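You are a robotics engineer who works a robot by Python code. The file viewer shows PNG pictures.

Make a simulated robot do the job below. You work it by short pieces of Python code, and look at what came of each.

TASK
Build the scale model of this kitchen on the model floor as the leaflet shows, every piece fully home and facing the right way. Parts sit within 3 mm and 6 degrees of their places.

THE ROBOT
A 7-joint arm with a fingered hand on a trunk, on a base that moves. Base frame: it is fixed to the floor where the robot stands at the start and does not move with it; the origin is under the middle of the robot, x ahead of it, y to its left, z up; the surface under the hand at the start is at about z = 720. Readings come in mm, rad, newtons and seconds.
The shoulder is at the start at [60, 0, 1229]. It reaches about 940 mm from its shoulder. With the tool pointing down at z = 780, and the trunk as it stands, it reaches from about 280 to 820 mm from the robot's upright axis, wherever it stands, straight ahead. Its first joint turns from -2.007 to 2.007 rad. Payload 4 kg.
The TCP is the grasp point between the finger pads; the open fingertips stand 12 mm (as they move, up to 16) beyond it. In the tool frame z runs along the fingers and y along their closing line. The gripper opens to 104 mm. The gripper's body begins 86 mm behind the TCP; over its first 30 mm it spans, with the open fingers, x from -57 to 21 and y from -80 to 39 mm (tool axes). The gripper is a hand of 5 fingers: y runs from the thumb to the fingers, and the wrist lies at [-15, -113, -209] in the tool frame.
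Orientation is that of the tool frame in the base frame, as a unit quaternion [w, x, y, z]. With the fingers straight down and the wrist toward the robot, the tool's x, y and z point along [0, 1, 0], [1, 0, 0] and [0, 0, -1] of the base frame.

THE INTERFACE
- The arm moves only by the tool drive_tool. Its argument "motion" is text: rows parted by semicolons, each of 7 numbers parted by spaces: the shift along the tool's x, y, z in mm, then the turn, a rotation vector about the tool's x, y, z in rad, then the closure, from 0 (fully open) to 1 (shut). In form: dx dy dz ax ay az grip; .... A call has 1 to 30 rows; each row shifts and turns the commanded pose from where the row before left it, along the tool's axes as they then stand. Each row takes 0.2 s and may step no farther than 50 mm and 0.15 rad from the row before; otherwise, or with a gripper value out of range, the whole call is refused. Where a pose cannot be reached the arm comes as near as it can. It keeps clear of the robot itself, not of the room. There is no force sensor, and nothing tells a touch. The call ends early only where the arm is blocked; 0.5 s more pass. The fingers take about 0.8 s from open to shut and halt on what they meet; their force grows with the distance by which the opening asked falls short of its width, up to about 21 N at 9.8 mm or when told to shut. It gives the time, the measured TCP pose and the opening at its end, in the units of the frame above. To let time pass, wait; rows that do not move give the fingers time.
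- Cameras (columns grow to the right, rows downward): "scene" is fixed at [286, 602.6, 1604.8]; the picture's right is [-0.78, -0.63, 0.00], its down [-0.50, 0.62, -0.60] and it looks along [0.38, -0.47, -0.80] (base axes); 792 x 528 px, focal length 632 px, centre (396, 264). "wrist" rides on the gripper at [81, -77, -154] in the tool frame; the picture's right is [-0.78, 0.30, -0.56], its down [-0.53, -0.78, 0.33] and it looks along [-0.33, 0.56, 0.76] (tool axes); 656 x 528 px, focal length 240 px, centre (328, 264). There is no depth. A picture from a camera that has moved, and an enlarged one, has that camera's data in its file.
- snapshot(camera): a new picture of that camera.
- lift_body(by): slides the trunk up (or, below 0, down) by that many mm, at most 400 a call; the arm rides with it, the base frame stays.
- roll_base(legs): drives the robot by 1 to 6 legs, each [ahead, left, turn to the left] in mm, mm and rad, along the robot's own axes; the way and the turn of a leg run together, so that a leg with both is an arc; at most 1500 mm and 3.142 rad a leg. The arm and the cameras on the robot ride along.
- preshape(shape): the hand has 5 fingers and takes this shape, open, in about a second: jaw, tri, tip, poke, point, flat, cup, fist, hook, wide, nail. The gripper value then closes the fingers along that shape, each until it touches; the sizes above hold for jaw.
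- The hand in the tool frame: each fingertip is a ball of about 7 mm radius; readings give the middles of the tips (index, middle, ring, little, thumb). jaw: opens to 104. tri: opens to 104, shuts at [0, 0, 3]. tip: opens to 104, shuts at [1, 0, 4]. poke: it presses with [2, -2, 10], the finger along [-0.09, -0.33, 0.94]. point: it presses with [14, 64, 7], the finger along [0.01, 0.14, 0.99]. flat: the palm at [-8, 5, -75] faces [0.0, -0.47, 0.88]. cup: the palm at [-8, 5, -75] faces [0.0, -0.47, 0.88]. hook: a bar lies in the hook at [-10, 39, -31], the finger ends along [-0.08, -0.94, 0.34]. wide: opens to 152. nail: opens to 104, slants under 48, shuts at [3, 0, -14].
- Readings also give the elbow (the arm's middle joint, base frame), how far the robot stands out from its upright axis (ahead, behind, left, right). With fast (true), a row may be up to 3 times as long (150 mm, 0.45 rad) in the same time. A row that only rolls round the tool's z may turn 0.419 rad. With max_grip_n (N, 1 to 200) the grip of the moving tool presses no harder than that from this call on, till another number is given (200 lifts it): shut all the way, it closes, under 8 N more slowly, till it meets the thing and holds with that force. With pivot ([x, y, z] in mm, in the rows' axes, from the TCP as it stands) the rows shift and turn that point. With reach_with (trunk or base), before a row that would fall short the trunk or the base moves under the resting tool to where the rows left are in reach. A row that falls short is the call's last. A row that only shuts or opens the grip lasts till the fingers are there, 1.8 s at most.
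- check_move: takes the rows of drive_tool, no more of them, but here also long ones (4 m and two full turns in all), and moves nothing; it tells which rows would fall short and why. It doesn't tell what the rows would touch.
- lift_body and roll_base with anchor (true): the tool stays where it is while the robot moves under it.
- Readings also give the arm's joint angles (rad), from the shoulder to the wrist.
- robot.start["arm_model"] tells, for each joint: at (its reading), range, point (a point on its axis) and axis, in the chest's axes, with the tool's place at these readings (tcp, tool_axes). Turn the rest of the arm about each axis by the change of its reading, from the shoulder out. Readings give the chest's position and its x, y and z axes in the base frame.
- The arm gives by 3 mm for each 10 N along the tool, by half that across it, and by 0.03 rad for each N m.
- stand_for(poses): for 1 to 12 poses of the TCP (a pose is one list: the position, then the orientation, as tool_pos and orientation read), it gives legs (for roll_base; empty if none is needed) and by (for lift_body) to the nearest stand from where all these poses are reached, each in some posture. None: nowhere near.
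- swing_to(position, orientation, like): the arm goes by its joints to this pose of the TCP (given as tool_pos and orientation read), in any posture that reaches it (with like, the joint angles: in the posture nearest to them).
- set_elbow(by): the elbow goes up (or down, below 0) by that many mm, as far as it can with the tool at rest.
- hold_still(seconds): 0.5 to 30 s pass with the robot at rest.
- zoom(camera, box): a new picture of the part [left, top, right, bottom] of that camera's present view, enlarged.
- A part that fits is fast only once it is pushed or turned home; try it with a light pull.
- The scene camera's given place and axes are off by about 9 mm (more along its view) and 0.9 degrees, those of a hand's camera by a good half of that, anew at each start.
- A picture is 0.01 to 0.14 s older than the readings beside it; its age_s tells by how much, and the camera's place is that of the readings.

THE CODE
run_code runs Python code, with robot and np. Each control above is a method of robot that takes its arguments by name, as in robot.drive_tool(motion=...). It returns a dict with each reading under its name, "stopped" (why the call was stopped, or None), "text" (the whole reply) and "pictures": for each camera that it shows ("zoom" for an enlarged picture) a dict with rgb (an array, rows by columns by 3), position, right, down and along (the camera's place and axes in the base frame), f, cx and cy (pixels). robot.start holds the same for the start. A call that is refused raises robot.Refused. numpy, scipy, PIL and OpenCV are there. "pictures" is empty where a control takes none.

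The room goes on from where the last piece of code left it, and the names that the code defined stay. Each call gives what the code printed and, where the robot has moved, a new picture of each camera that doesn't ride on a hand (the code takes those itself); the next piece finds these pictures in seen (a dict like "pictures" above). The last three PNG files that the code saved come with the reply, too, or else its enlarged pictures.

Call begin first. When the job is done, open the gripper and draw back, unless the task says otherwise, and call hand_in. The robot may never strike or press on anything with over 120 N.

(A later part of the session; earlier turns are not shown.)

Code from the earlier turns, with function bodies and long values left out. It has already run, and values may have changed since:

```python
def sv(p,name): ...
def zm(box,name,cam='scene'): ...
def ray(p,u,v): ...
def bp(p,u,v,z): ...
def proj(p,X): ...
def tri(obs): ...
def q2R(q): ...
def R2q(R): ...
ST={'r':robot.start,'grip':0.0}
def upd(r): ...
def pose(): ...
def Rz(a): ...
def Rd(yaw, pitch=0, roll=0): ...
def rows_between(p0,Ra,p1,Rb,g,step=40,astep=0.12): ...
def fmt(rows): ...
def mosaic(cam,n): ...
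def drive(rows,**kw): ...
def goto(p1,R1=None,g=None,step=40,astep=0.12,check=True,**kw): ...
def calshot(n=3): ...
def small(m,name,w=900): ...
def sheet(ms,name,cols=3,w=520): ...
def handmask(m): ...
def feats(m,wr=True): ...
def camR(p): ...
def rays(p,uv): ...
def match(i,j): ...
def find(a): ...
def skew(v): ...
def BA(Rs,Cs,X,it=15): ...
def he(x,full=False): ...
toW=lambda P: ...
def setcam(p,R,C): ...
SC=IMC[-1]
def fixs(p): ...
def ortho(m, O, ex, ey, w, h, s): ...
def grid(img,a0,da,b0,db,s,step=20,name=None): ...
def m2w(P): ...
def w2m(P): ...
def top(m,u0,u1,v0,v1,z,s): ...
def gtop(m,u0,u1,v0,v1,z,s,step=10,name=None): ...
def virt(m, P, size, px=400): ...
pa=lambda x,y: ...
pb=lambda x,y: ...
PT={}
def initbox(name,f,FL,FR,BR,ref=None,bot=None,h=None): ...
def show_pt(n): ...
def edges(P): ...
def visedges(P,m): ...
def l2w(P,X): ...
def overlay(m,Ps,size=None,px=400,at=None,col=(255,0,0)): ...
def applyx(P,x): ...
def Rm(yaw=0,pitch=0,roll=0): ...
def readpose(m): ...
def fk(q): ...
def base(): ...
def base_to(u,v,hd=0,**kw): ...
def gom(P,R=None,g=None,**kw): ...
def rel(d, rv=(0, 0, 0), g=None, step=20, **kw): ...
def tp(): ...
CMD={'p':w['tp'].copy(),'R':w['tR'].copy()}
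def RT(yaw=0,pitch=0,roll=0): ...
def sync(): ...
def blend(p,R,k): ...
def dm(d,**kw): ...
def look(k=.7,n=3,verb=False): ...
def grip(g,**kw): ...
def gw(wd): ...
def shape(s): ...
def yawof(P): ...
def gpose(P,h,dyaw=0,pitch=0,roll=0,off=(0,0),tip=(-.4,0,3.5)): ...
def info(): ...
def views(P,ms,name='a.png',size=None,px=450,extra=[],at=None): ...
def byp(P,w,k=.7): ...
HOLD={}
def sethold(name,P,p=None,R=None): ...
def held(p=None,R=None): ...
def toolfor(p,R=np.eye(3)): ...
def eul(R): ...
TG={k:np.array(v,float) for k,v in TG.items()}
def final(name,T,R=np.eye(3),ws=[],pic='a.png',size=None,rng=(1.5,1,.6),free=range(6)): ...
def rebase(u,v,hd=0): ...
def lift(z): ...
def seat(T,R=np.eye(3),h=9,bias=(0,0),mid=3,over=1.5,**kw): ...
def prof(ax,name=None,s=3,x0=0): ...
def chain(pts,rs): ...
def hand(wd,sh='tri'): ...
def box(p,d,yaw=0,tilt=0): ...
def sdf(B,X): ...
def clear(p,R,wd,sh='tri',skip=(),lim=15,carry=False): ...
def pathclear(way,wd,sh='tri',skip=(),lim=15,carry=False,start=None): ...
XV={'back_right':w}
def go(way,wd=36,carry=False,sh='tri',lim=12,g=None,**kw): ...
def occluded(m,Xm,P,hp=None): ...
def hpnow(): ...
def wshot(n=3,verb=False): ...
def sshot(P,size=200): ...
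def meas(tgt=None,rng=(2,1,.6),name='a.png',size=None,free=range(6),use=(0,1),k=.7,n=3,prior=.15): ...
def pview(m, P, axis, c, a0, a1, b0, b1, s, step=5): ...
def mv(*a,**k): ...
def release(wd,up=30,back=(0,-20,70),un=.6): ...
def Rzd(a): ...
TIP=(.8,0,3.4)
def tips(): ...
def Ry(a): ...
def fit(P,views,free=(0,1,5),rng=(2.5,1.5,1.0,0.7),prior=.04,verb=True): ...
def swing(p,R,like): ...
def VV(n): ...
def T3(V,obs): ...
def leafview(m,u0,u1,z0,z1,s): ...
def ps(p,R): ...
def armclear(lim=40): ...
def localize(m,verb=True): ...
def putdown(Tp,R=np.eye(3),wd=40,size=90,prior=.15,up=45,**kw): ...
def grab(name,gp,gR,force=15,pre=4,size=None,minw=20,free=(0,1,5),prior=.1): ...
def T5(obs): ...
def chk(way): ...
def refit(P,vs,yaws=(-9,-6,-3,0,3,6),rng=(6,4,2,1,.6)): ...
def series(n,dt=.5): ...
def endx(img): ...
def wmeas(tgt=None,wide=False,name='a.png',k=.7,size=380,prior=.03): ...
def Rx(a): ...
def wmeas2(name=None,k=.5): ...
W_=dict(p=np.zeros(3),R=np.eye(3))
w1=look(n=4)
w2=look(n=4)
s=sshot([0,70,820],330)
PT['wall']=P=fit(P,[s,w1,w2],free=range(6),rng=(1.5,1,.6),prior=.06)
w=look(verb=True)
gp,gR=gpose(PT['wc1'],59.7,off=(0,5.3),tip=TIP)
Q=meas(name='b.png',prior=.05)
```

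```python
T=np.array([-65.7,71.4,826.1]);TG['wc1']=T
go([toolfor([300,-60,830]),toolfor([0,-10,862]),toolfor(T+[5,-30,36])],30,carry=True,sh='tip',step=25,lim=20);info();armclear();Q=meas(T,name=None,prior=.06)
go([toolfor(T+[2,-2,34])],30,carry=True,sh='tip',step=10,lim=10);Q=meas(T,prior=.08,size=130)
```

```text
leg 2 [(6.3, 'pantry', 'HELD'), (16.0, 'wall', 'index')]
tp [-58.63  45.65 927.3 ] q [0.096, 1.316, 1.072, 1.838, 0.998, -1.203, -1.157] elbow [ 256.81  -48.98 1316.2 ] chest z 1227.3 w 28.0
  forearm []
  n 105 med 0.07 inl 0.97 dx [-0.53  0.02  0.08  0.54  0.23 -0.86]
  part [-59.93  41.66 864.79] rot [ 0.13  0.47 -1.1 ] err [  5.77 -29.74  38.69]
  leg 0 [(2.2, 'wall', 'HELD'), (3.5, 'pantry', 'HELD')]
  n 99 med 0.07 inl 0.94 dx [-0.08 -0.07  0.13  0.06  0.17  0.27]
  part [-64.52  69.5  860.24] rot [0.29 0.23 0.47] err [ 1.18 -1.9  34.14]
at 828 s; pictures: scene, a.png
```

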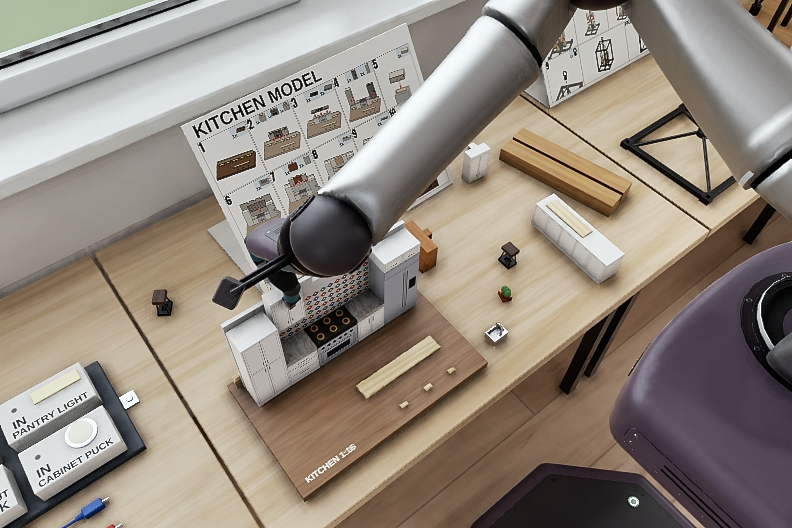

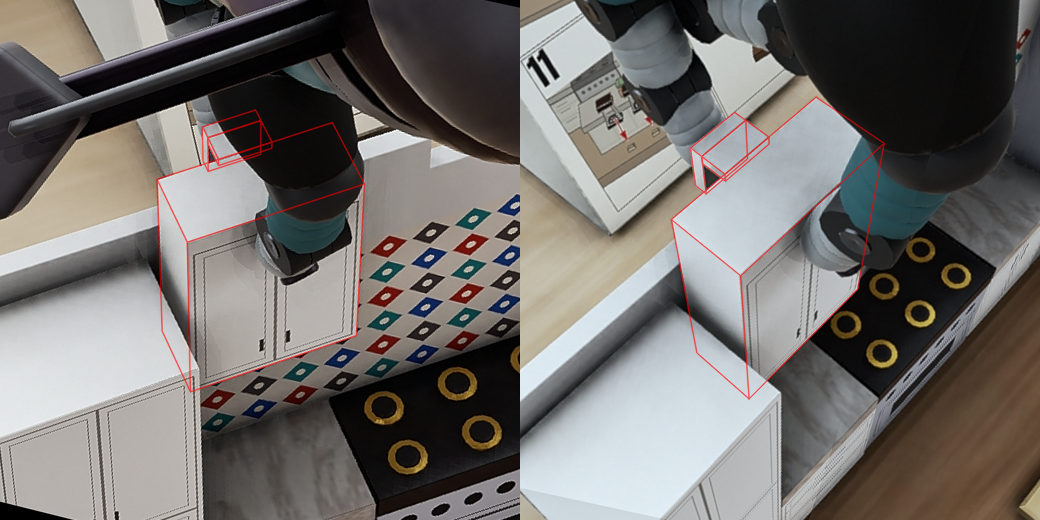

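```python
def hookerr(Q,T): h=np.array([0,Q['d'][1]/2+3.5,Q['d'][2]-1]);return Q['p']+Q['R']@h-T-h
def hang(T,size=130,prior=.1):
    mv(*toolfor(T+[0,.7,28]),step=3);Q=meas(T,name=None,prior=prior);print('   hook',hookerr(Q,T))
    for i in range(4):
        mv(*toolfor(T+[0,.7,15.5]),step=3);Q=meas(T,name=None,prior=prior);e=hookerr(Q,T);print('   hook',e)
        if abs(e[0])<.3 and e[1]>0: break
    dm([0,0,-7],step=1.5);c=CMD['p'].copy();Q=meas(T,k=0,size=size,prior=prior);e=hookerr(Q,T);print('   hook',e,'lag',ST['w']['tp']-c)
    return e
e=hang(T)
```

```text
n 99 med 0.07 inl 0.96 dx [ 0.93 -0.04  0.06 -0.84 -0.53  0.12]
  part [-64.01  71.21 853.09] rot [-0.88 -0.77  0.09] err [ 1.69 -0.19 26.99]
   hook [ 0.78  0.82 26.77]
  n 77 med 0.06 inl 0.99 dx [ 0.26  0.07 -0.11 -0.21 -0.17  0.07]
  part [-66.34  71.73 842.45] rot [-0.51 -0.19  0.14] err [-0.64  0.33 16.35]
   hook [-0.89  0.91 16.22]
  n 71 med 0.07 inl 0.97 dx [-0.11 -0.03  0.14 -0.07  0.08  0.  ]
  part [-65.41  71.78 841.41] rot [ 0.1  -0.01  0.14] err [ 0.29  0.38 15.31]
   hook [ 0.25  0.27 15.33]
  n 62 med 0.05 inl 0.97 dx [-0.07  0.03 -0.02 -0.01  0.26 -0.16]
  part [-66.5   71.46 833.95] rot [ 0.06  0.2  -0.03] err [-0.8   0.06  7.85]
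   hook [-0.57 -0.01  7.86] lag [-0.83 -0.45 -0.54]
at 833 s; pictures: scene, a.png
```

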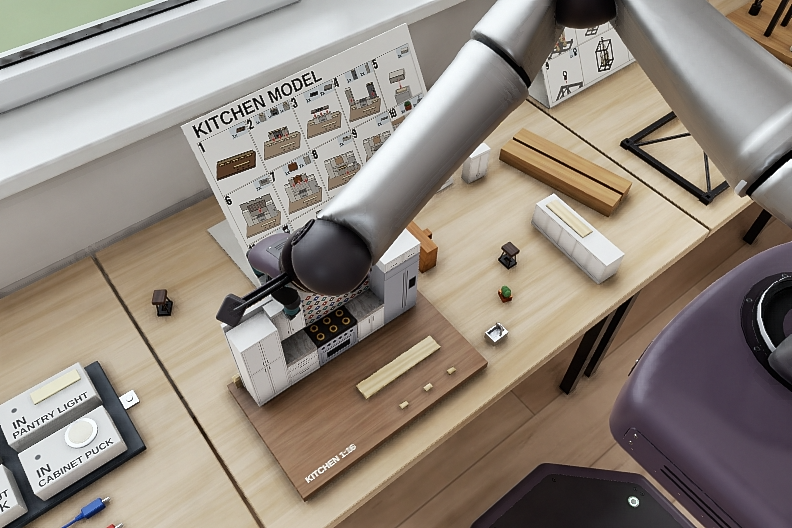

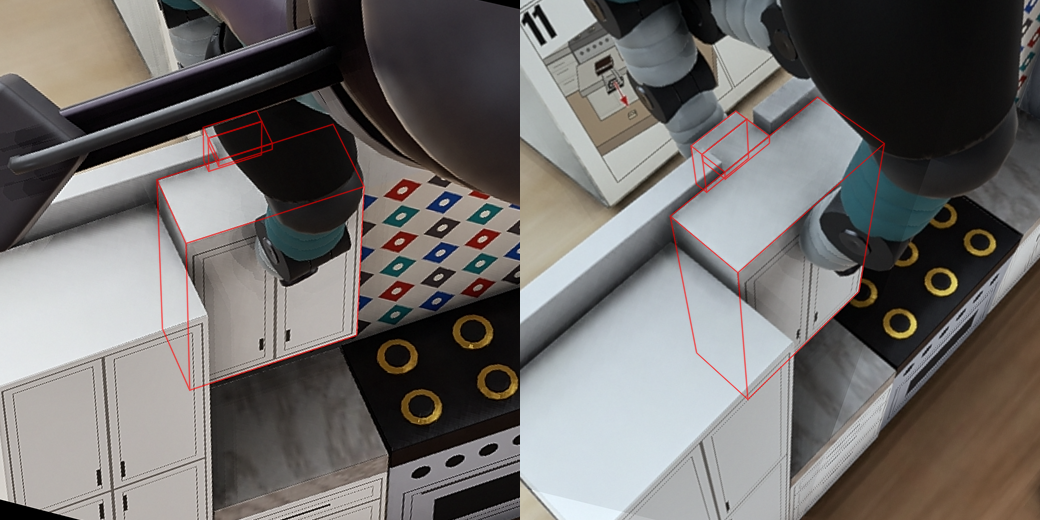

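```python
def hang2(T,e,size=130,prior=.1,wd=42):
    dm([0,-.3,-e[2]-1.3],step=1.5);c=CMD['p'].copy();Q=meas(T,k=0,size=size,prior=prior);e=hookerr(Q,T);print('   hook',e,'lag',ST['w']['tp']-c)
    if e[2]>.9: print('NOT DOWN');return False
    dm([0,-.3,.9]);drive([[0,0,0,0,0,0,gw(x)] for x in np.linspace(ST['r']['gripper_width'],wd,5)]);PT[HOLD['name']]=dict(Q);HOLD.clear();dm([0,0,40],step=6);dm([0,-30,25]);return True
if hang2(T,e):
    mv([120,-60,1000],RT(0));w=look();final('wc1',T,ws=[w],pic='b.png',size=140,rng=(1.5,1,.6))
```

```text
n 53 med 0.04 inl 0.91 dx [ 0.01 -0.06  0.8  -0.29 -0.15 -0.1 ]
  part [-65.45  72.23 828.11] rot [-0.13  0.11 -0.13] err [0.25 0.83 2.01]
   hook [0.41 0.98 1.97] lag [0.2  0.74 1.98]
NOT DOWN
at 834 s; pictures: scene, a.png
```

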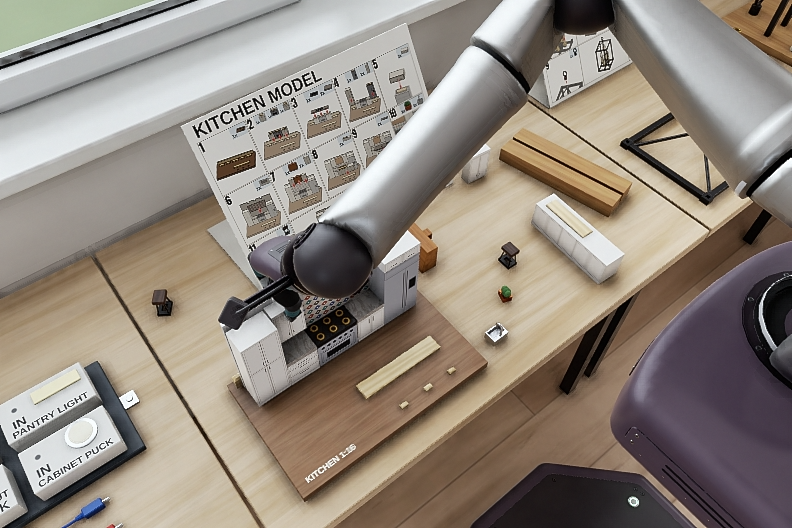

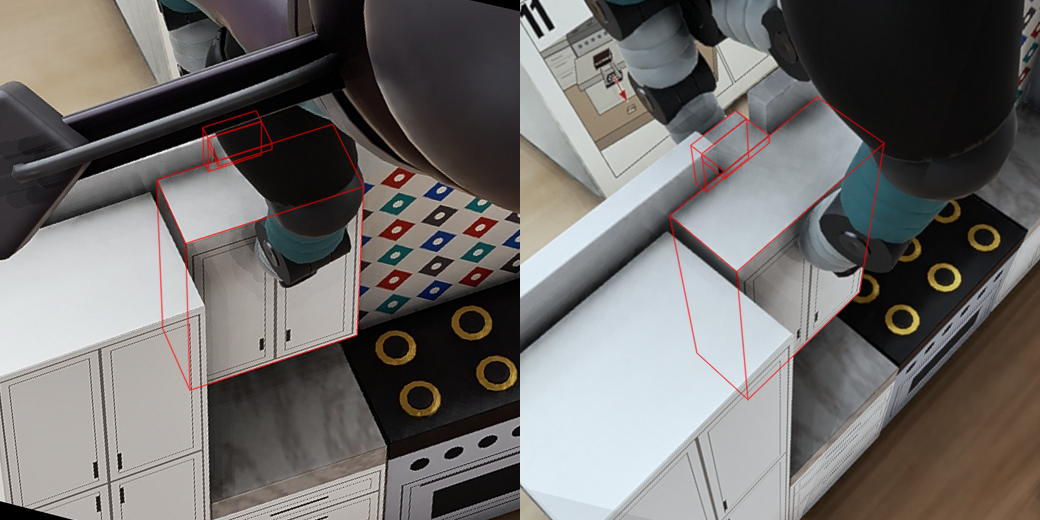

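```python
dm([0,-.8,1.8]);drive([[0,0,0,0,0,0,gw(x)] for x in np.linspace(28,42,5)]);PT['wc1']=dict(ST['Q']);HOLD.clear();dm([0,0,40],step=6);dm([0,-30,25])
mv([120,-60,1000],RT(0));w1=look(n=4);mv([30,30,960],RT(0,-25,0));w2=look(n=4);s=sshot(T+[0,0,40],150)
final('wc1',T,ws=[w1,w2],pic='a.png',size=120,rng=(2,1,.6))
sheet([gtop([s,w1,w2],-110,-35,55,100,z,9,5) for z in(892.7,894.7)],'b.png',2,675)
```

```text
n 169 med 0.07 inl 0.95 dx [ 0.38 -0.18  1.5   0.51  0.01 -0.04]
wc1 err [0.37 0.12 1.51] rot [ 0.51  0.01 -0.04]
at 844 s; pictures: scene, a.png, b.png
```

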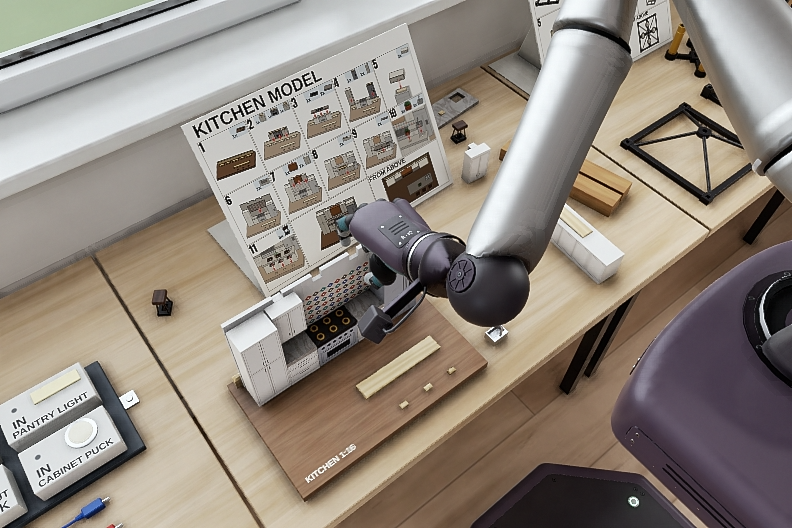

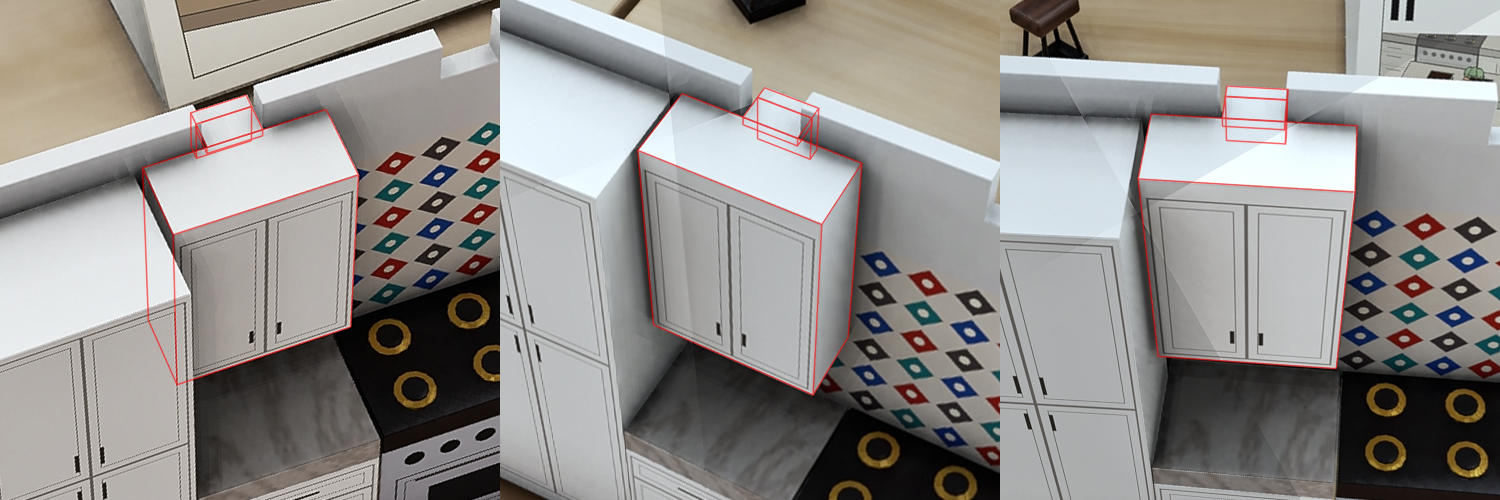

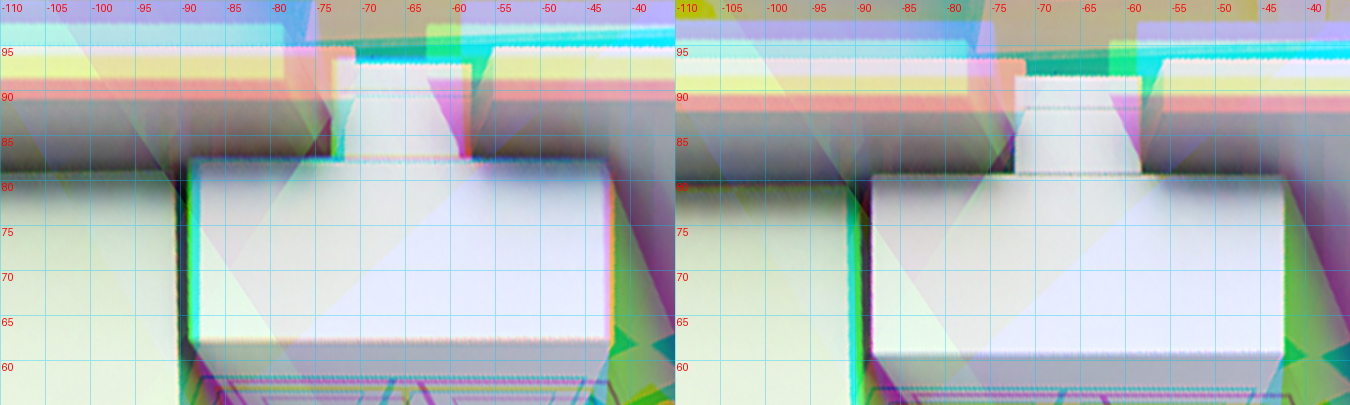

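```python
mv([200,-20,1000],RT(0))
gp,gR=gpose(PT['wc2'],59.7,off=(0,5.3),tip=TIP,roll=5);print(clear(gp,gR,46,'tip',lim=30))
go([(gp+[10,-40,200],gR),(gp+[5,0,50],gR)],46,sh='tip',g=gw(46),lim=25);w=look(verb=True,n=4);info();XV['wc2']=w
PT['wc2']=fit(PT['wc2'],[w,sshot(gp,150)]);gp,gR=gpose(PT['wc2'],59.7,off=(0,5.3),tip=TIP,roll=5)
grab('wc2',gp,gR,force=10,minw=20)
dm([0,0,10],step=4);dm([3,-10,30],step=10);Q=meas(name='b.png',prior=.05);tips()
```

```text
[(7.2, 'wc2', 'index')]
  loc n 256 inl 85 corr [ 0.08 -0.47 -0.09 -0.06  0.09  0.07]
tp [434.77 222.07 833.8 ] q [0.546, 1.302, 0.152, 1.206, 1.19, 0.222, -1.576] elbow [ 398.37  -97.54 1320.5 ] chest z 1228.1 w 44.1
  n 137 med 0.09 inl 0.91 dx [-0.07  0.16 -0.35]
  n 60 med 0.09 inl 0.93 dx [ 0.06 -0.11]
  off [-0.12  0.55  2.32]
  width 25.8 [[-0.1, 21.4, 4.1], [-8.6, -3.6, -54.2], [0.2, -19.5, 4.2]]
  n 39 med 0.06 inl 0.85 dx [-0.26 -0.26 -0.34]
  tips in part [[0.7, 27.0, 58.3], [0.7, -13.9, 58.2]]
  n 126 med 0.07 inl 0.98 dx [ 0.43  1.14  0.23 -2.39 -0.1   0.76]
  part [432.16 205.96 760.54] rot [-2.32 -0.2  -3.02] 
  tips in part [[0.8, 24.8, 59.2], [0.3, -16.0, 57.3]]
at 857 s; pictures: scene, a.png, b.png
```

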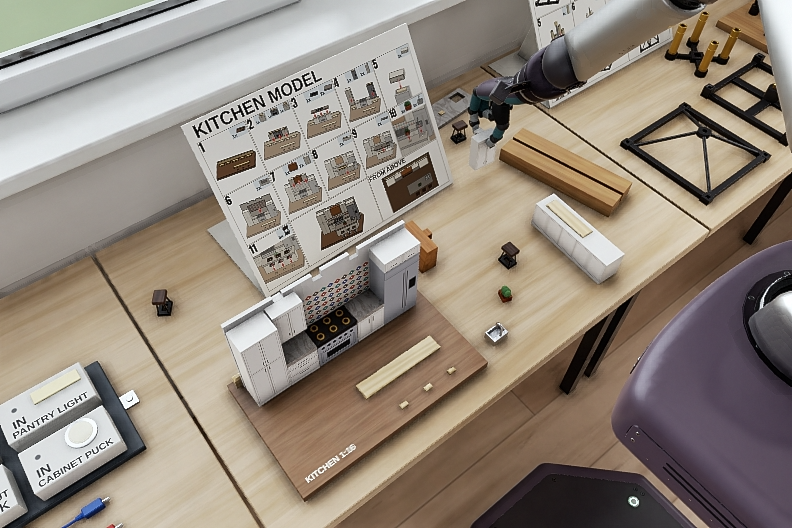

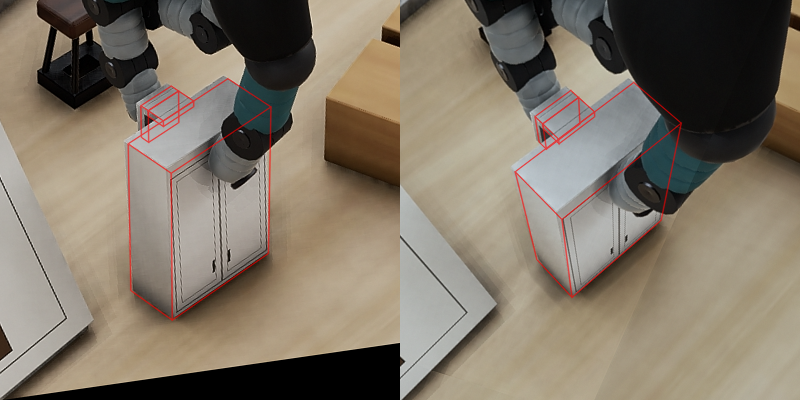

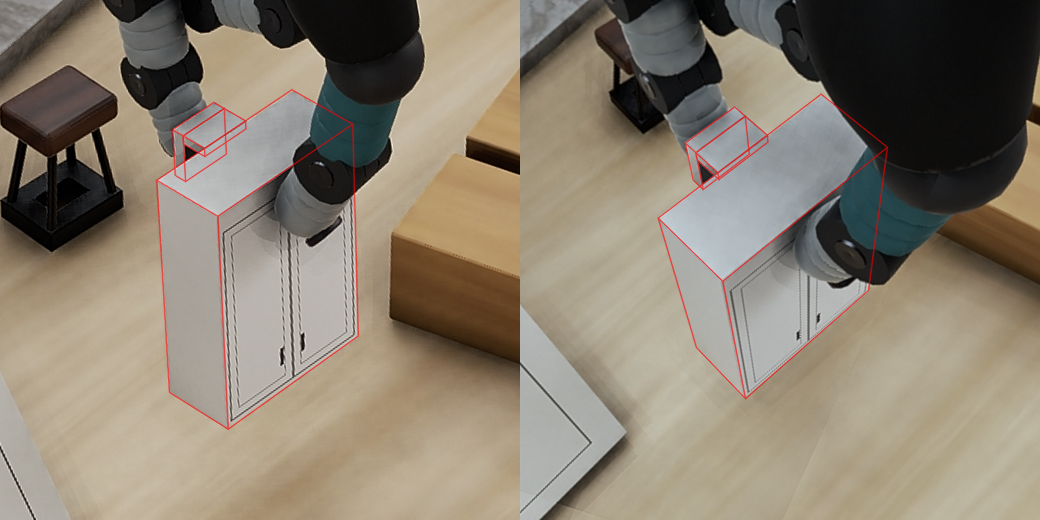

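```python
T=np.array([55.5,71.1,827.6]);TG['wc2']=T;TG['wc1']=np.array([-65.7,71.4,827.6])
go([toolfor([400,100,830]),toolfor([220,-20,862]),toolfor([60,-10,864]),toolfor(T+[-5,-30,36])],30,carry=True,sh='tip',step=25,lim=20);info();Q=meas(T,name=None,prior=.06)
go([toolfor(T+[-1.5,-2,33])],30,carry=True,sh='tip',step=10,lim=10);Q=meas(T,prior=.08,name=None)
print(clear(*toolfor(T),30,'tip',lim=15))
def hang(T,size=130,prior=.1):
    mv(*toolfor(T+[0,.7,27]),step=3);Q=meas(T,name=None,prior=prior);print('   hook',hookerr(Q,T))
    for i in range(4):
        mv(*toolfor(T+[0,.7,14.5]),step=3);Q=meas(T,name=None,prior=prior);e=hookerr(Q,T);print('   hook',e)
        if abs(e[0])<.3 and e[1]>0: break
    dm([0,0,-7],step=1.5);c=CMD['p'].copy();Q=meas(T,k=0,size=size,prior=prior);e=hookerr(Q,T);print('   hook',e,'lag',ST['w']['tp']-c)
    return e
e=hang(T)
```

```text
leg 3 [(5.8, 'fridge', 'HELD'), (6.1, 'fcab', 'HELD'), (17.6, 'wall', 'index')]
tp [ 53.17  43.78 926.4 ] q [0.614, 1.517, 1.297, 2.112, 0.754, -1.257, -1.386] elbow [ 425.87 -101.46 1221.  ] chest z 1201.6 w 24.7
  n 100 med 0.07 inl 0.97 dx [ 0.03 -0.59 -0.59  0.91 -0.26 -1.21]
  part [ 52.29  39.86 863.84] rot [ 0.56 -0.11 -1.11] err [ -3.21 -31.24  36.24]
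  leg 0 [(2.3, 'wall', 'HELD'), (3.6, 'fridge', 'HELD'), (3.8, 'fcab', 'HELD')]
  n 102 med 0.09 inl 0.95 dx [ 0.05 -0.03  0.13 -0.05 -0.16  0.24]
  part [ 54.01  68.46 861.14] rot [-0.01 -0.11  0.27] err [-1.49 -2.64 33.54]
[(2.6, 'wall', 'index')]
  n 104 med 0.07 inl 0.94 dx [ 0.01 -0.02  0.02 -0.13  0.15  0.21]
  part [ 55.32  71.79 854.73] rot [-0.07  0.03  0.55] err [-0.18  0.69 27.13]
   hook [-0.28  0.77 27.11]
  n 103 med 0.07 inl 0.97 dx [-0.05 -0.03 -0.04 -0.03  0.16  0.02]
  part [ 56.4   72.12 842.82] rot [-0.16  0.18  0.06] err [ 0.9   1.02 15.22]
   hook [ 1.09  1.2  15.18]
  n 102 med 0.07 inl 0.95 dx [ 0.22  0.01 -0.01  0.   -0.43  0.09]
  part [ 56.25  72.11 841.73] rot [-0.15 -0.27  0.14] err [ 0.75  1.01 14.13]
   hook [ 0.41  1.18 14.09]
  n 102 med 0.06 inl 0.98 dx [ 0.09  0.03 -0.09  0.04 -0.14  0.01]
  part [ 55.47  71.99 841.77] rot [ 0.06 -0.07 -0.28] err [-0.03  0.89 14.17]
   hook [-0.05  0.82 14.18]
  n 99 med 0.05 inl 0.95 dx [-0.09 -0.2   0.25 -0.06  0.23  0.04]
  part [ 54.73  71.95 834.87] rot [ 0.04  0.2  -0.3 ] err [-0.77  0.85  7.27]
   hook [-0.47  0.81  7.27] lag [-0.5   0.18 -0.22]
at 872 s; pictures: scene, a.png
```

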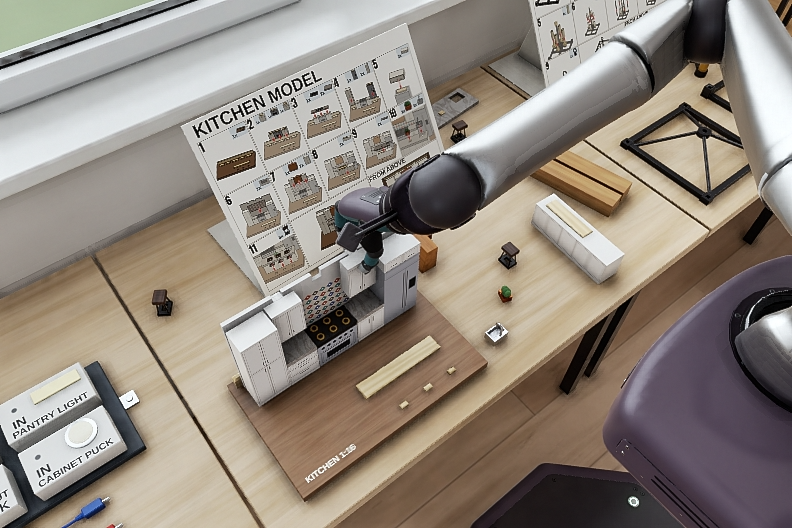

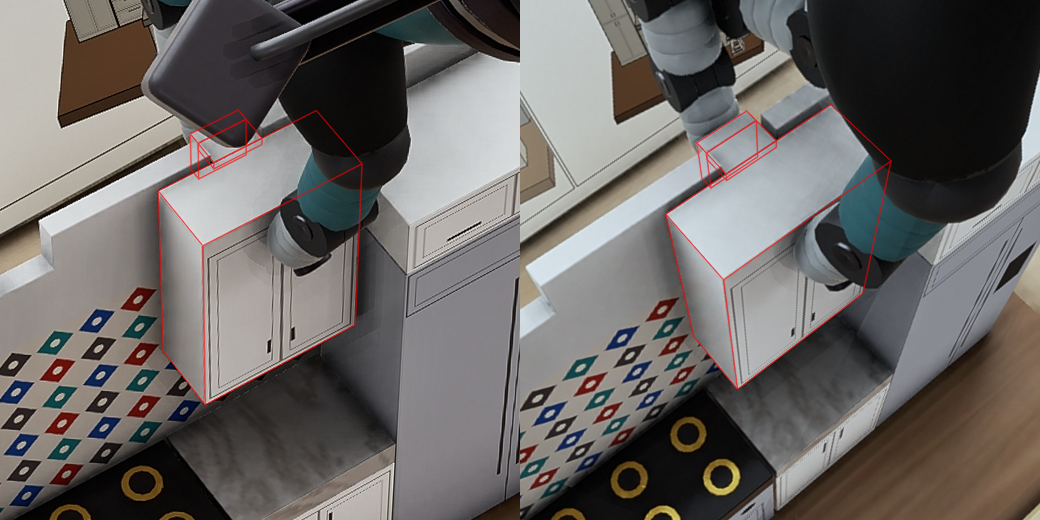

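```python
if hang2(T,e+[0,0,.5]):
    mv([200,-60,1000],RT(0));w=look(n=4);final('wc2',T,ws=[w],pic='b.png',size=140,rng=(1.5,1,.6));final('wc1',TG['wc1'],ws=[w],pic=None)
    for rol in(-10,-15,-20): gp,gR=gpose(PT['hood'],43.6,off=(0,4.6),tip=TIP,roll=rol);print(rol,clear(gp,gR,48,'tip',lim=30))
```

```text
n 95 med 0.05 inl 0.97 dx [ 0.12  0.22 -0.13  0.24  0.11  0.23]
  part [ 54.74  72.09 827.69] rot [ 0.3   0.33 -0.09] err [-0.76  0.99  0.09]
   hook [-0.36  0.64  0.16] lag [-0.53  0.24  1.81]
  n 114 med 0.07 inl 0.94 dx [-0.56 -0.35 -0.11  0.86 -0.02  0.1 ]
wc2 err [-0.56  0.15 -0.1 ] rot [ 0.86 -0.02  0.1 ]
  n 109 med 0.07 inl 0.97 dx [ 0.39 -0.36 -0.05  0.7   0.05 -0.37]
wc1 err [ 0.36  0.04 -0.05] rot [ 0.7   0.05 -0.37]
-10 [(6.5, 'hood', 'index'), (24.5, 'wall', 'flange')]
-15 [(6.5, 'hood', 'index')]
-20 [(6.5, 'hood', 'index'), (14.8, 'leaf', 'cam')]
at 881 s; pictures: scene, a.png, b.png
```

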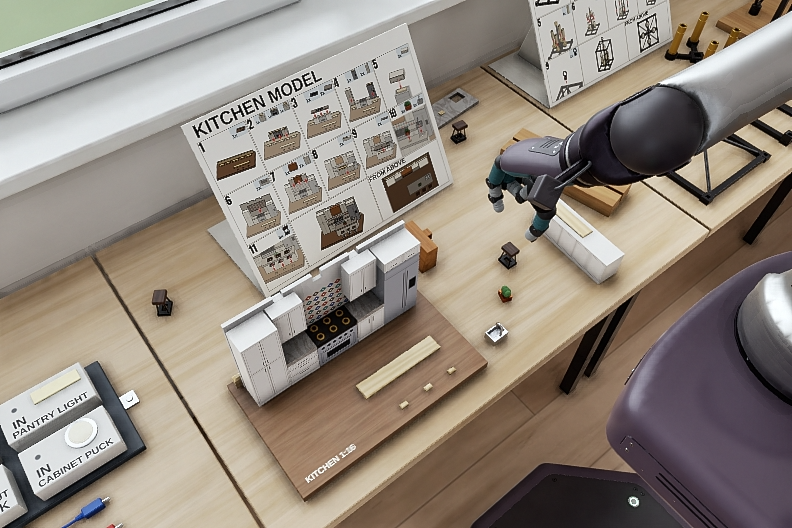

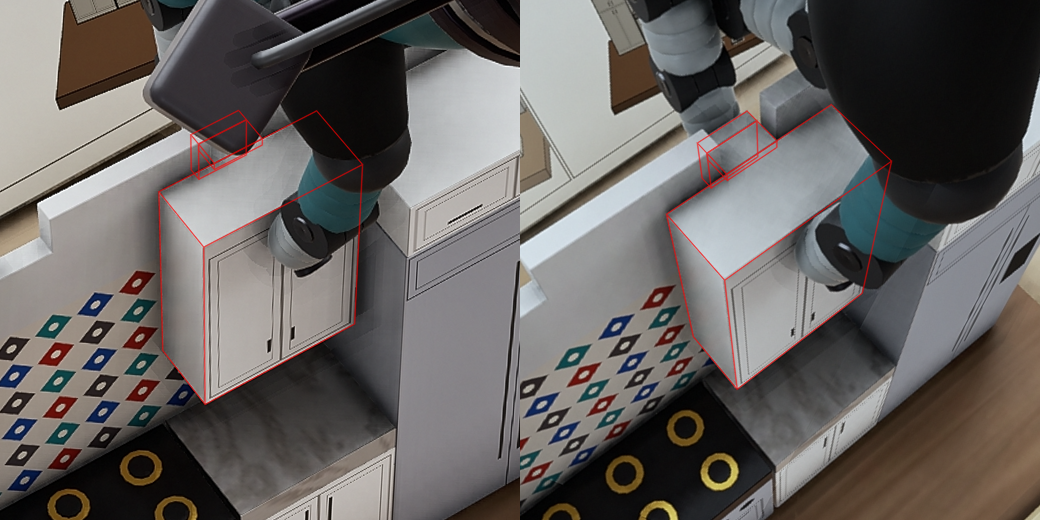

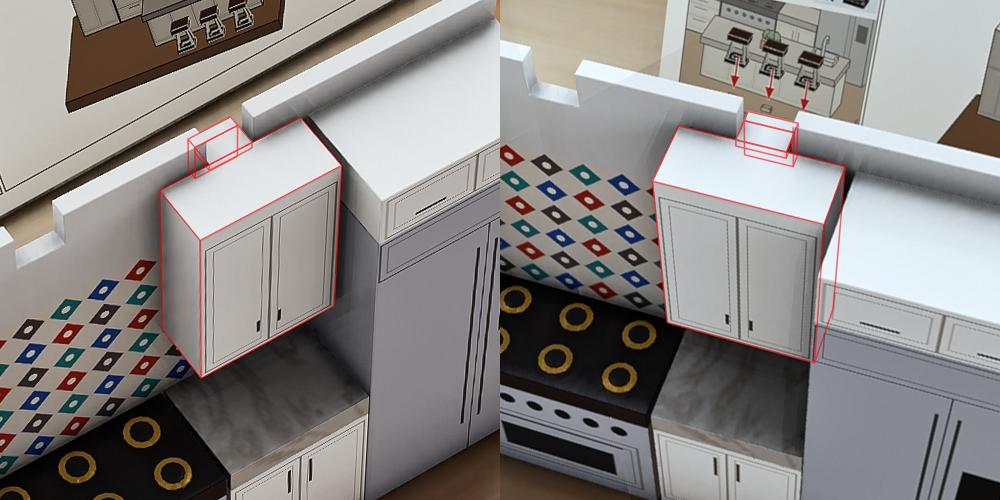

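```python
gp,gR=gpose(PT['hood'],43.4,off=(0,4.6),tip=TIP,roll=-12)
go([([260,60,1000],RT(-60,0,-5)),(gp+[10,0,200],gR),(gp+[5,0,50],gR)],50,sh='tip',g=gw(50),lim=25);w=look(verb=True,n=4);info();armclear(60)
PT['hood']=fit(PT['hood'],[w,SC]);gp,gR=gpose(PT['hood'],43.4,off=(0,4.6),tip=TIP,roll=-12)
grab('hood',gp,gR,force=10,minw=20)
dm([0,0,10],step=4);dm([8,0,20],step=10);Q=meas(name='b.png',prior=.06);tips()
```

```text
loc n 176 inl 17 corr [ 0.13 -0.14  0.53  0.02  0.05  0.08]
tp [230.43 131.7  816.6 ] q [0.276, 1.59, 0.92, 1.107, 1.569, -1.597, -0.761] elbow [ 315.38  -50.29 1217.2 ] chest z 1224.6 w 48.1
  forearm []
  n 101 med 0.09 inl 0.87 dx [-0.13 -0.02 -0.08]
  n 50 med 0.06 inl 0.90 dx [ 0.07 -0.07]
  off [0.42 0.93 3.61]
  width 30.0 [[0.6, 21.0, 3.7], [-8.0, -3.9, -54.0], [1.0, -23.4, 2.9]]
  n 47 med 0.05 inl 0.94 dx [ 1.35 -1.76  0.66]
  tips in part [[-0.1, 25.0, 42.9], [-1.4, -19.4, 43.8]]
  n 90 med 0.06 inl 0.84 dx [-0.29  0.26  0.21 -0.18 -1.58 -1.47]
  part [230.23 129.95 750.51] rot [  1.2   -1.39 -93.21] 
  tips in part [[0.9, 25.6, 41.6], [-0.1, -18.2, 43.9]]
at 893 s; pictures: scene, a.png, b.png
```

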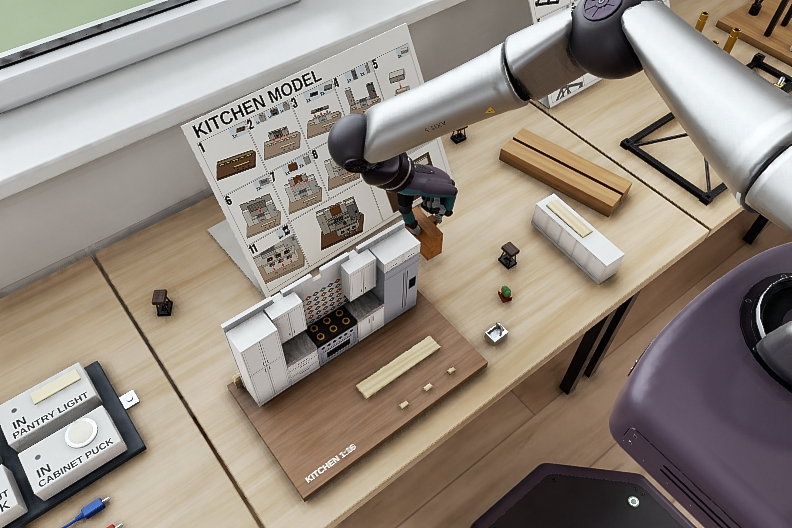

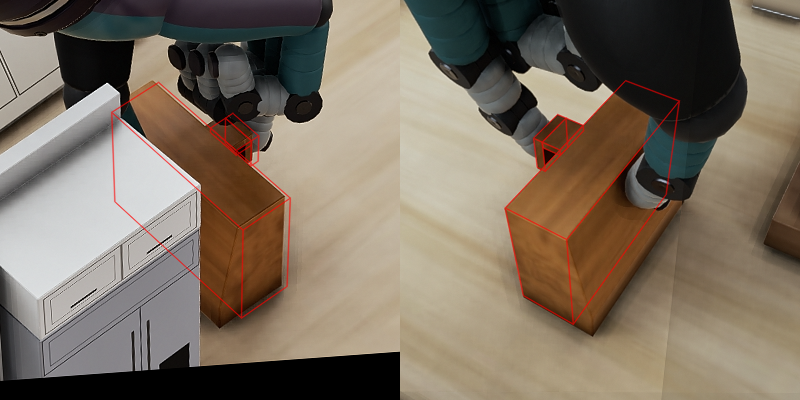

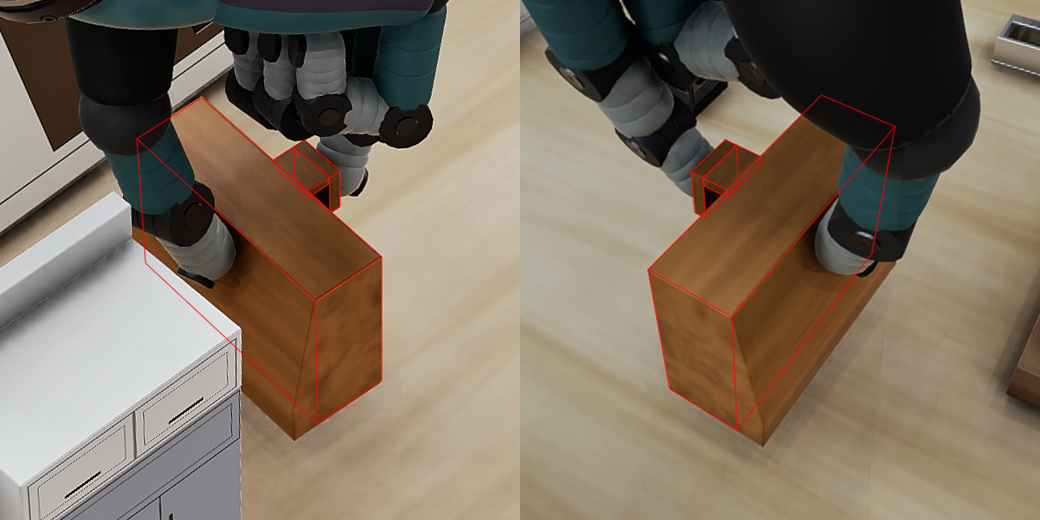

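```python
T=np.array([-5.15,70.4,843.65]);TG['hood']=T
go([toolfor([260,110,830],Rzd(-90)),toolfor([260,0,880],Rzd(-30)),toolfor([120,-30,905]),toolfor(T+[0,-40,60])],32,carry=True,sh='tip',step=20,lim=20);info();Q=meas(T,name=None,prior=.06);tips()
go([toolfor(T+[0,-2.5,55])],32,carry=True,sh='tip',step=10,lim=10);Q=meas(T,prior=.08,size=140)
```

```text
tp [ -4.07  36.68 952.2 ] q [0.129, 1.229, 1.063, 1.887, 1.141, -1.285, -1.333] elbow [ 264.42  -61.23 1355.9 ] chest z 1235.9 w 28.1
  n 66 med 0.06 inl 0.94 dx [-1.16 -0.97  1.62 -2.18  0.48  0.38]
  part [ -5.29  30.14 906.98] rot [-2.08  0.73  0.41] err [ -0.14 -40.26  63.33]
  tips in part [[2.1, 26.0, 41.0], [1.1, -16.3, 41.7]]
  leg 0 [(2.6, 'wall', 'HELD'), (4.5, 'wc1', 'HELD'), (4.5, 'wc2', 'HELD')]
  n 66 med 0.08 inl 0.89 dx [ 0.95  1.12 -1.39  0.57  0.01 -0.3 ]
  part [ -5.55  68.76 896.47] rot [ 0.31  0.1  -0.35] err [-0.4  -1.64 52.82]
at 903 s; pictures: scene, a.png
```

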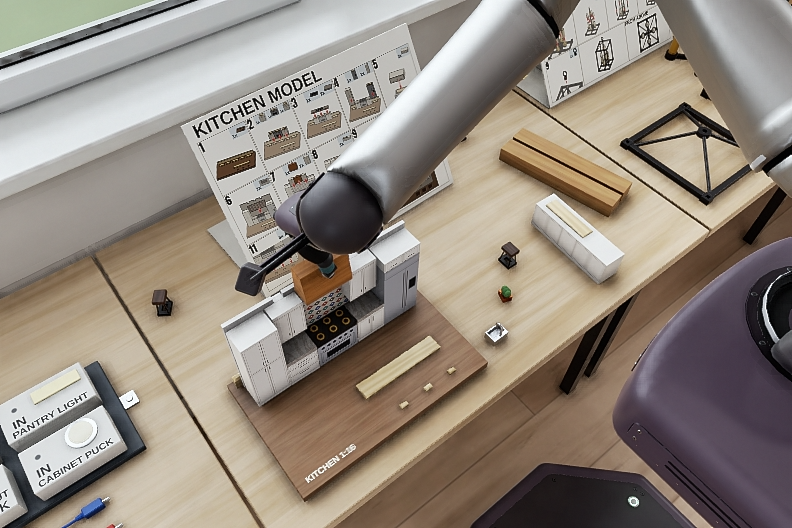

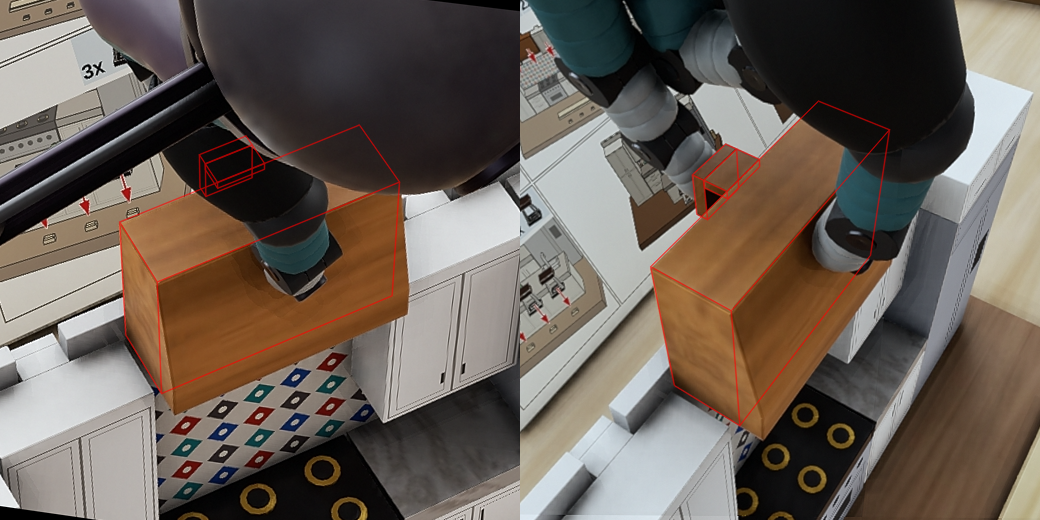

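```python
_edges=edges
def edges(P): return _edges(P)+[tuple(np.array(v,float) for v in e) for e in P.get('e',[])]
a_=35.7;EH=[((-a_,-19,0),(a_,-19,0),(0,-1,0),(0,0,-1))]
for sx in(-1,1): EH+=[((sx*a_,-11,50.6),(sx*a_,-19,12),(sx,0,0),(0,-.98,.2)),((sx*a_,-19,12),(sx*a_,-19,0),(sx,0,0),(0,-1,0)),((sx*a_,-19,0),(sx*a_,11,0),(sx,0,0),(0,0,-1))]
PT['hood']['e']=EH;HOLD['P']['e']=EH
Q=meas(T,prior=.06,name=None)
mv(*toolfor(T+[0,-1,52]),step=3);Q=meas(T,prior=.08,name=None)
mv(*toolfor(T+[0,-.3,40]),step=3);Q=meas(T,prior=.08,name=None)
e=hang(T,size=140) if abs(Q['p'][2]-T[2]-40)<1.5 else None
```

```text
n 117 med 0.14 inl 0.77 dx [ 0.09  0.29 -0.32  0.47 -0.31 -0.65]
  part [ -5.32  69.24 896.15] rot [ 0.79 -0.21 -1.  ] err [-0.17 -1.16 52.5 ]
  n 117 med 0.13 inl 0.69 dx [ 0.4  -0.12  0.09 -0.48 -0.14  0.23]
  part [ -6.33  69.28 895.23] rot [-0.09 -0.17  0.22] err [-1.18 -1.12 51.58]
  n 67 med 0.14 inl 0.84 dx [-0.67  0.4   0.18 -0.58  3.79 -1.62]
  part [ -6.17  69.9  886.23] rot [-0.7   3.72 -1.45] err [-1.02 -0.5  42.58]
at 905 s; pictures: scene, 3483_zoom.png, 3484_zoom.png, 3485_zoom.png
```

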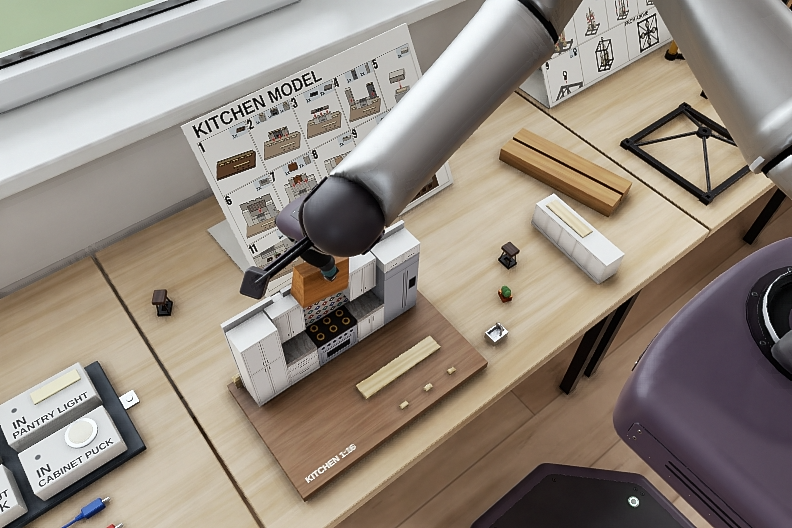

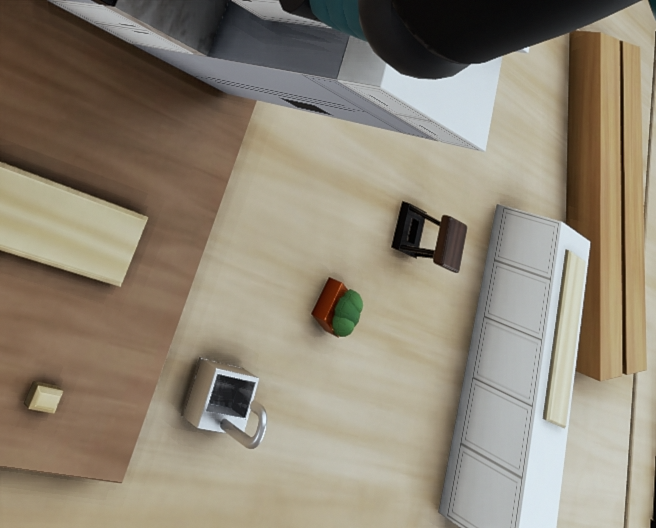

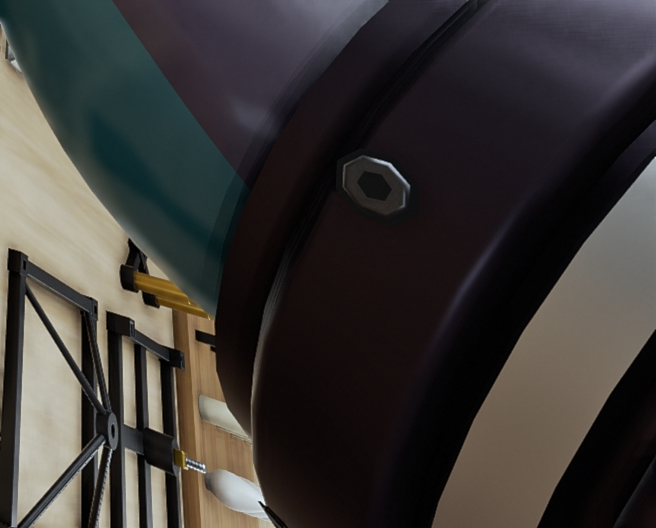

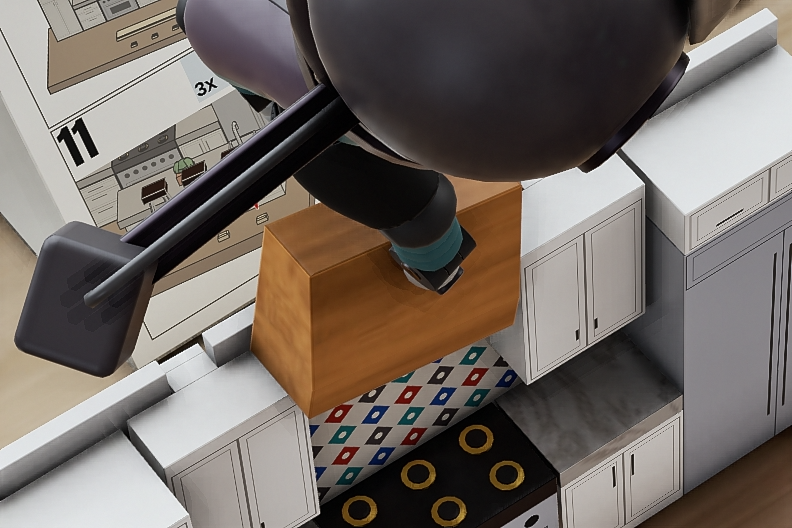

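```python
dm([0,-1,18],step=3);dm([0,-8,4],step=4)
import io,contextlib
def score(Q,vs,**k):
    b=io.StringIO()
    with contextlib.redirect_stdout(b): Q=fit(Q,vs,free=range(6),**k)
    t=b.getvalue().split();return (int(t[1])*float(t[5]) if t[0]=='n' else 0),Q
w=look();Q0=held(w['tp'],w['tR']);s=sshot(Q0['p']+[0,0,25],150);res=[]
for a in(0,3,6,9):
    Q=dict(Q0);c=Q0['p']+Q0['R']@[0,0,42];Q['R']=Ry(a)@Q0['R'];Q['p']=c-Q['R']@[0,0,42];res.append(score(Q,[s,w],rng=(3,2,1,.6),prior=.05));print(a,res[-1][0],res[-1][1]['p']-T,eul(res[-1][1]['R']))
Q=max(res,key=lambda r:r[0])[1];sethold('hood',Q,w['tp'],w['tR']);tips();views(Q,[s,w],'a.png',140,520)
P=fit(PT['wc1'],[s,w],free=(0,1,2,4),prior=.15);print(P['p']-TG['wc1'],eul(P['R']))
```

```text
0 92.43 [-4.4  -9.63 63.23] [ 0.57  5.61 -0.08]
3 89.68 [-4.38 -9.55 63.21] [ 0.65  5.6  -0.08]
6 90.09 [-4.38 -9.54 63.18] [ 0.65  5.62 -0.11]
9 88.92 [-4.38 -9.53 63.15] [ 0.65  5.63 -0.09]
  tips in part [[0.7, 25.3, 41.9], [0.3, -18.5, 43.7]]
  n 90 med 0.08 inl 0.89 dx [-0.12 -0.18 -0.27  0.16]
[ 0.15 -0.14 -0.32] [ 0.7   0.21 -0.37]
at 908 s; pictures: scene, a.png
```

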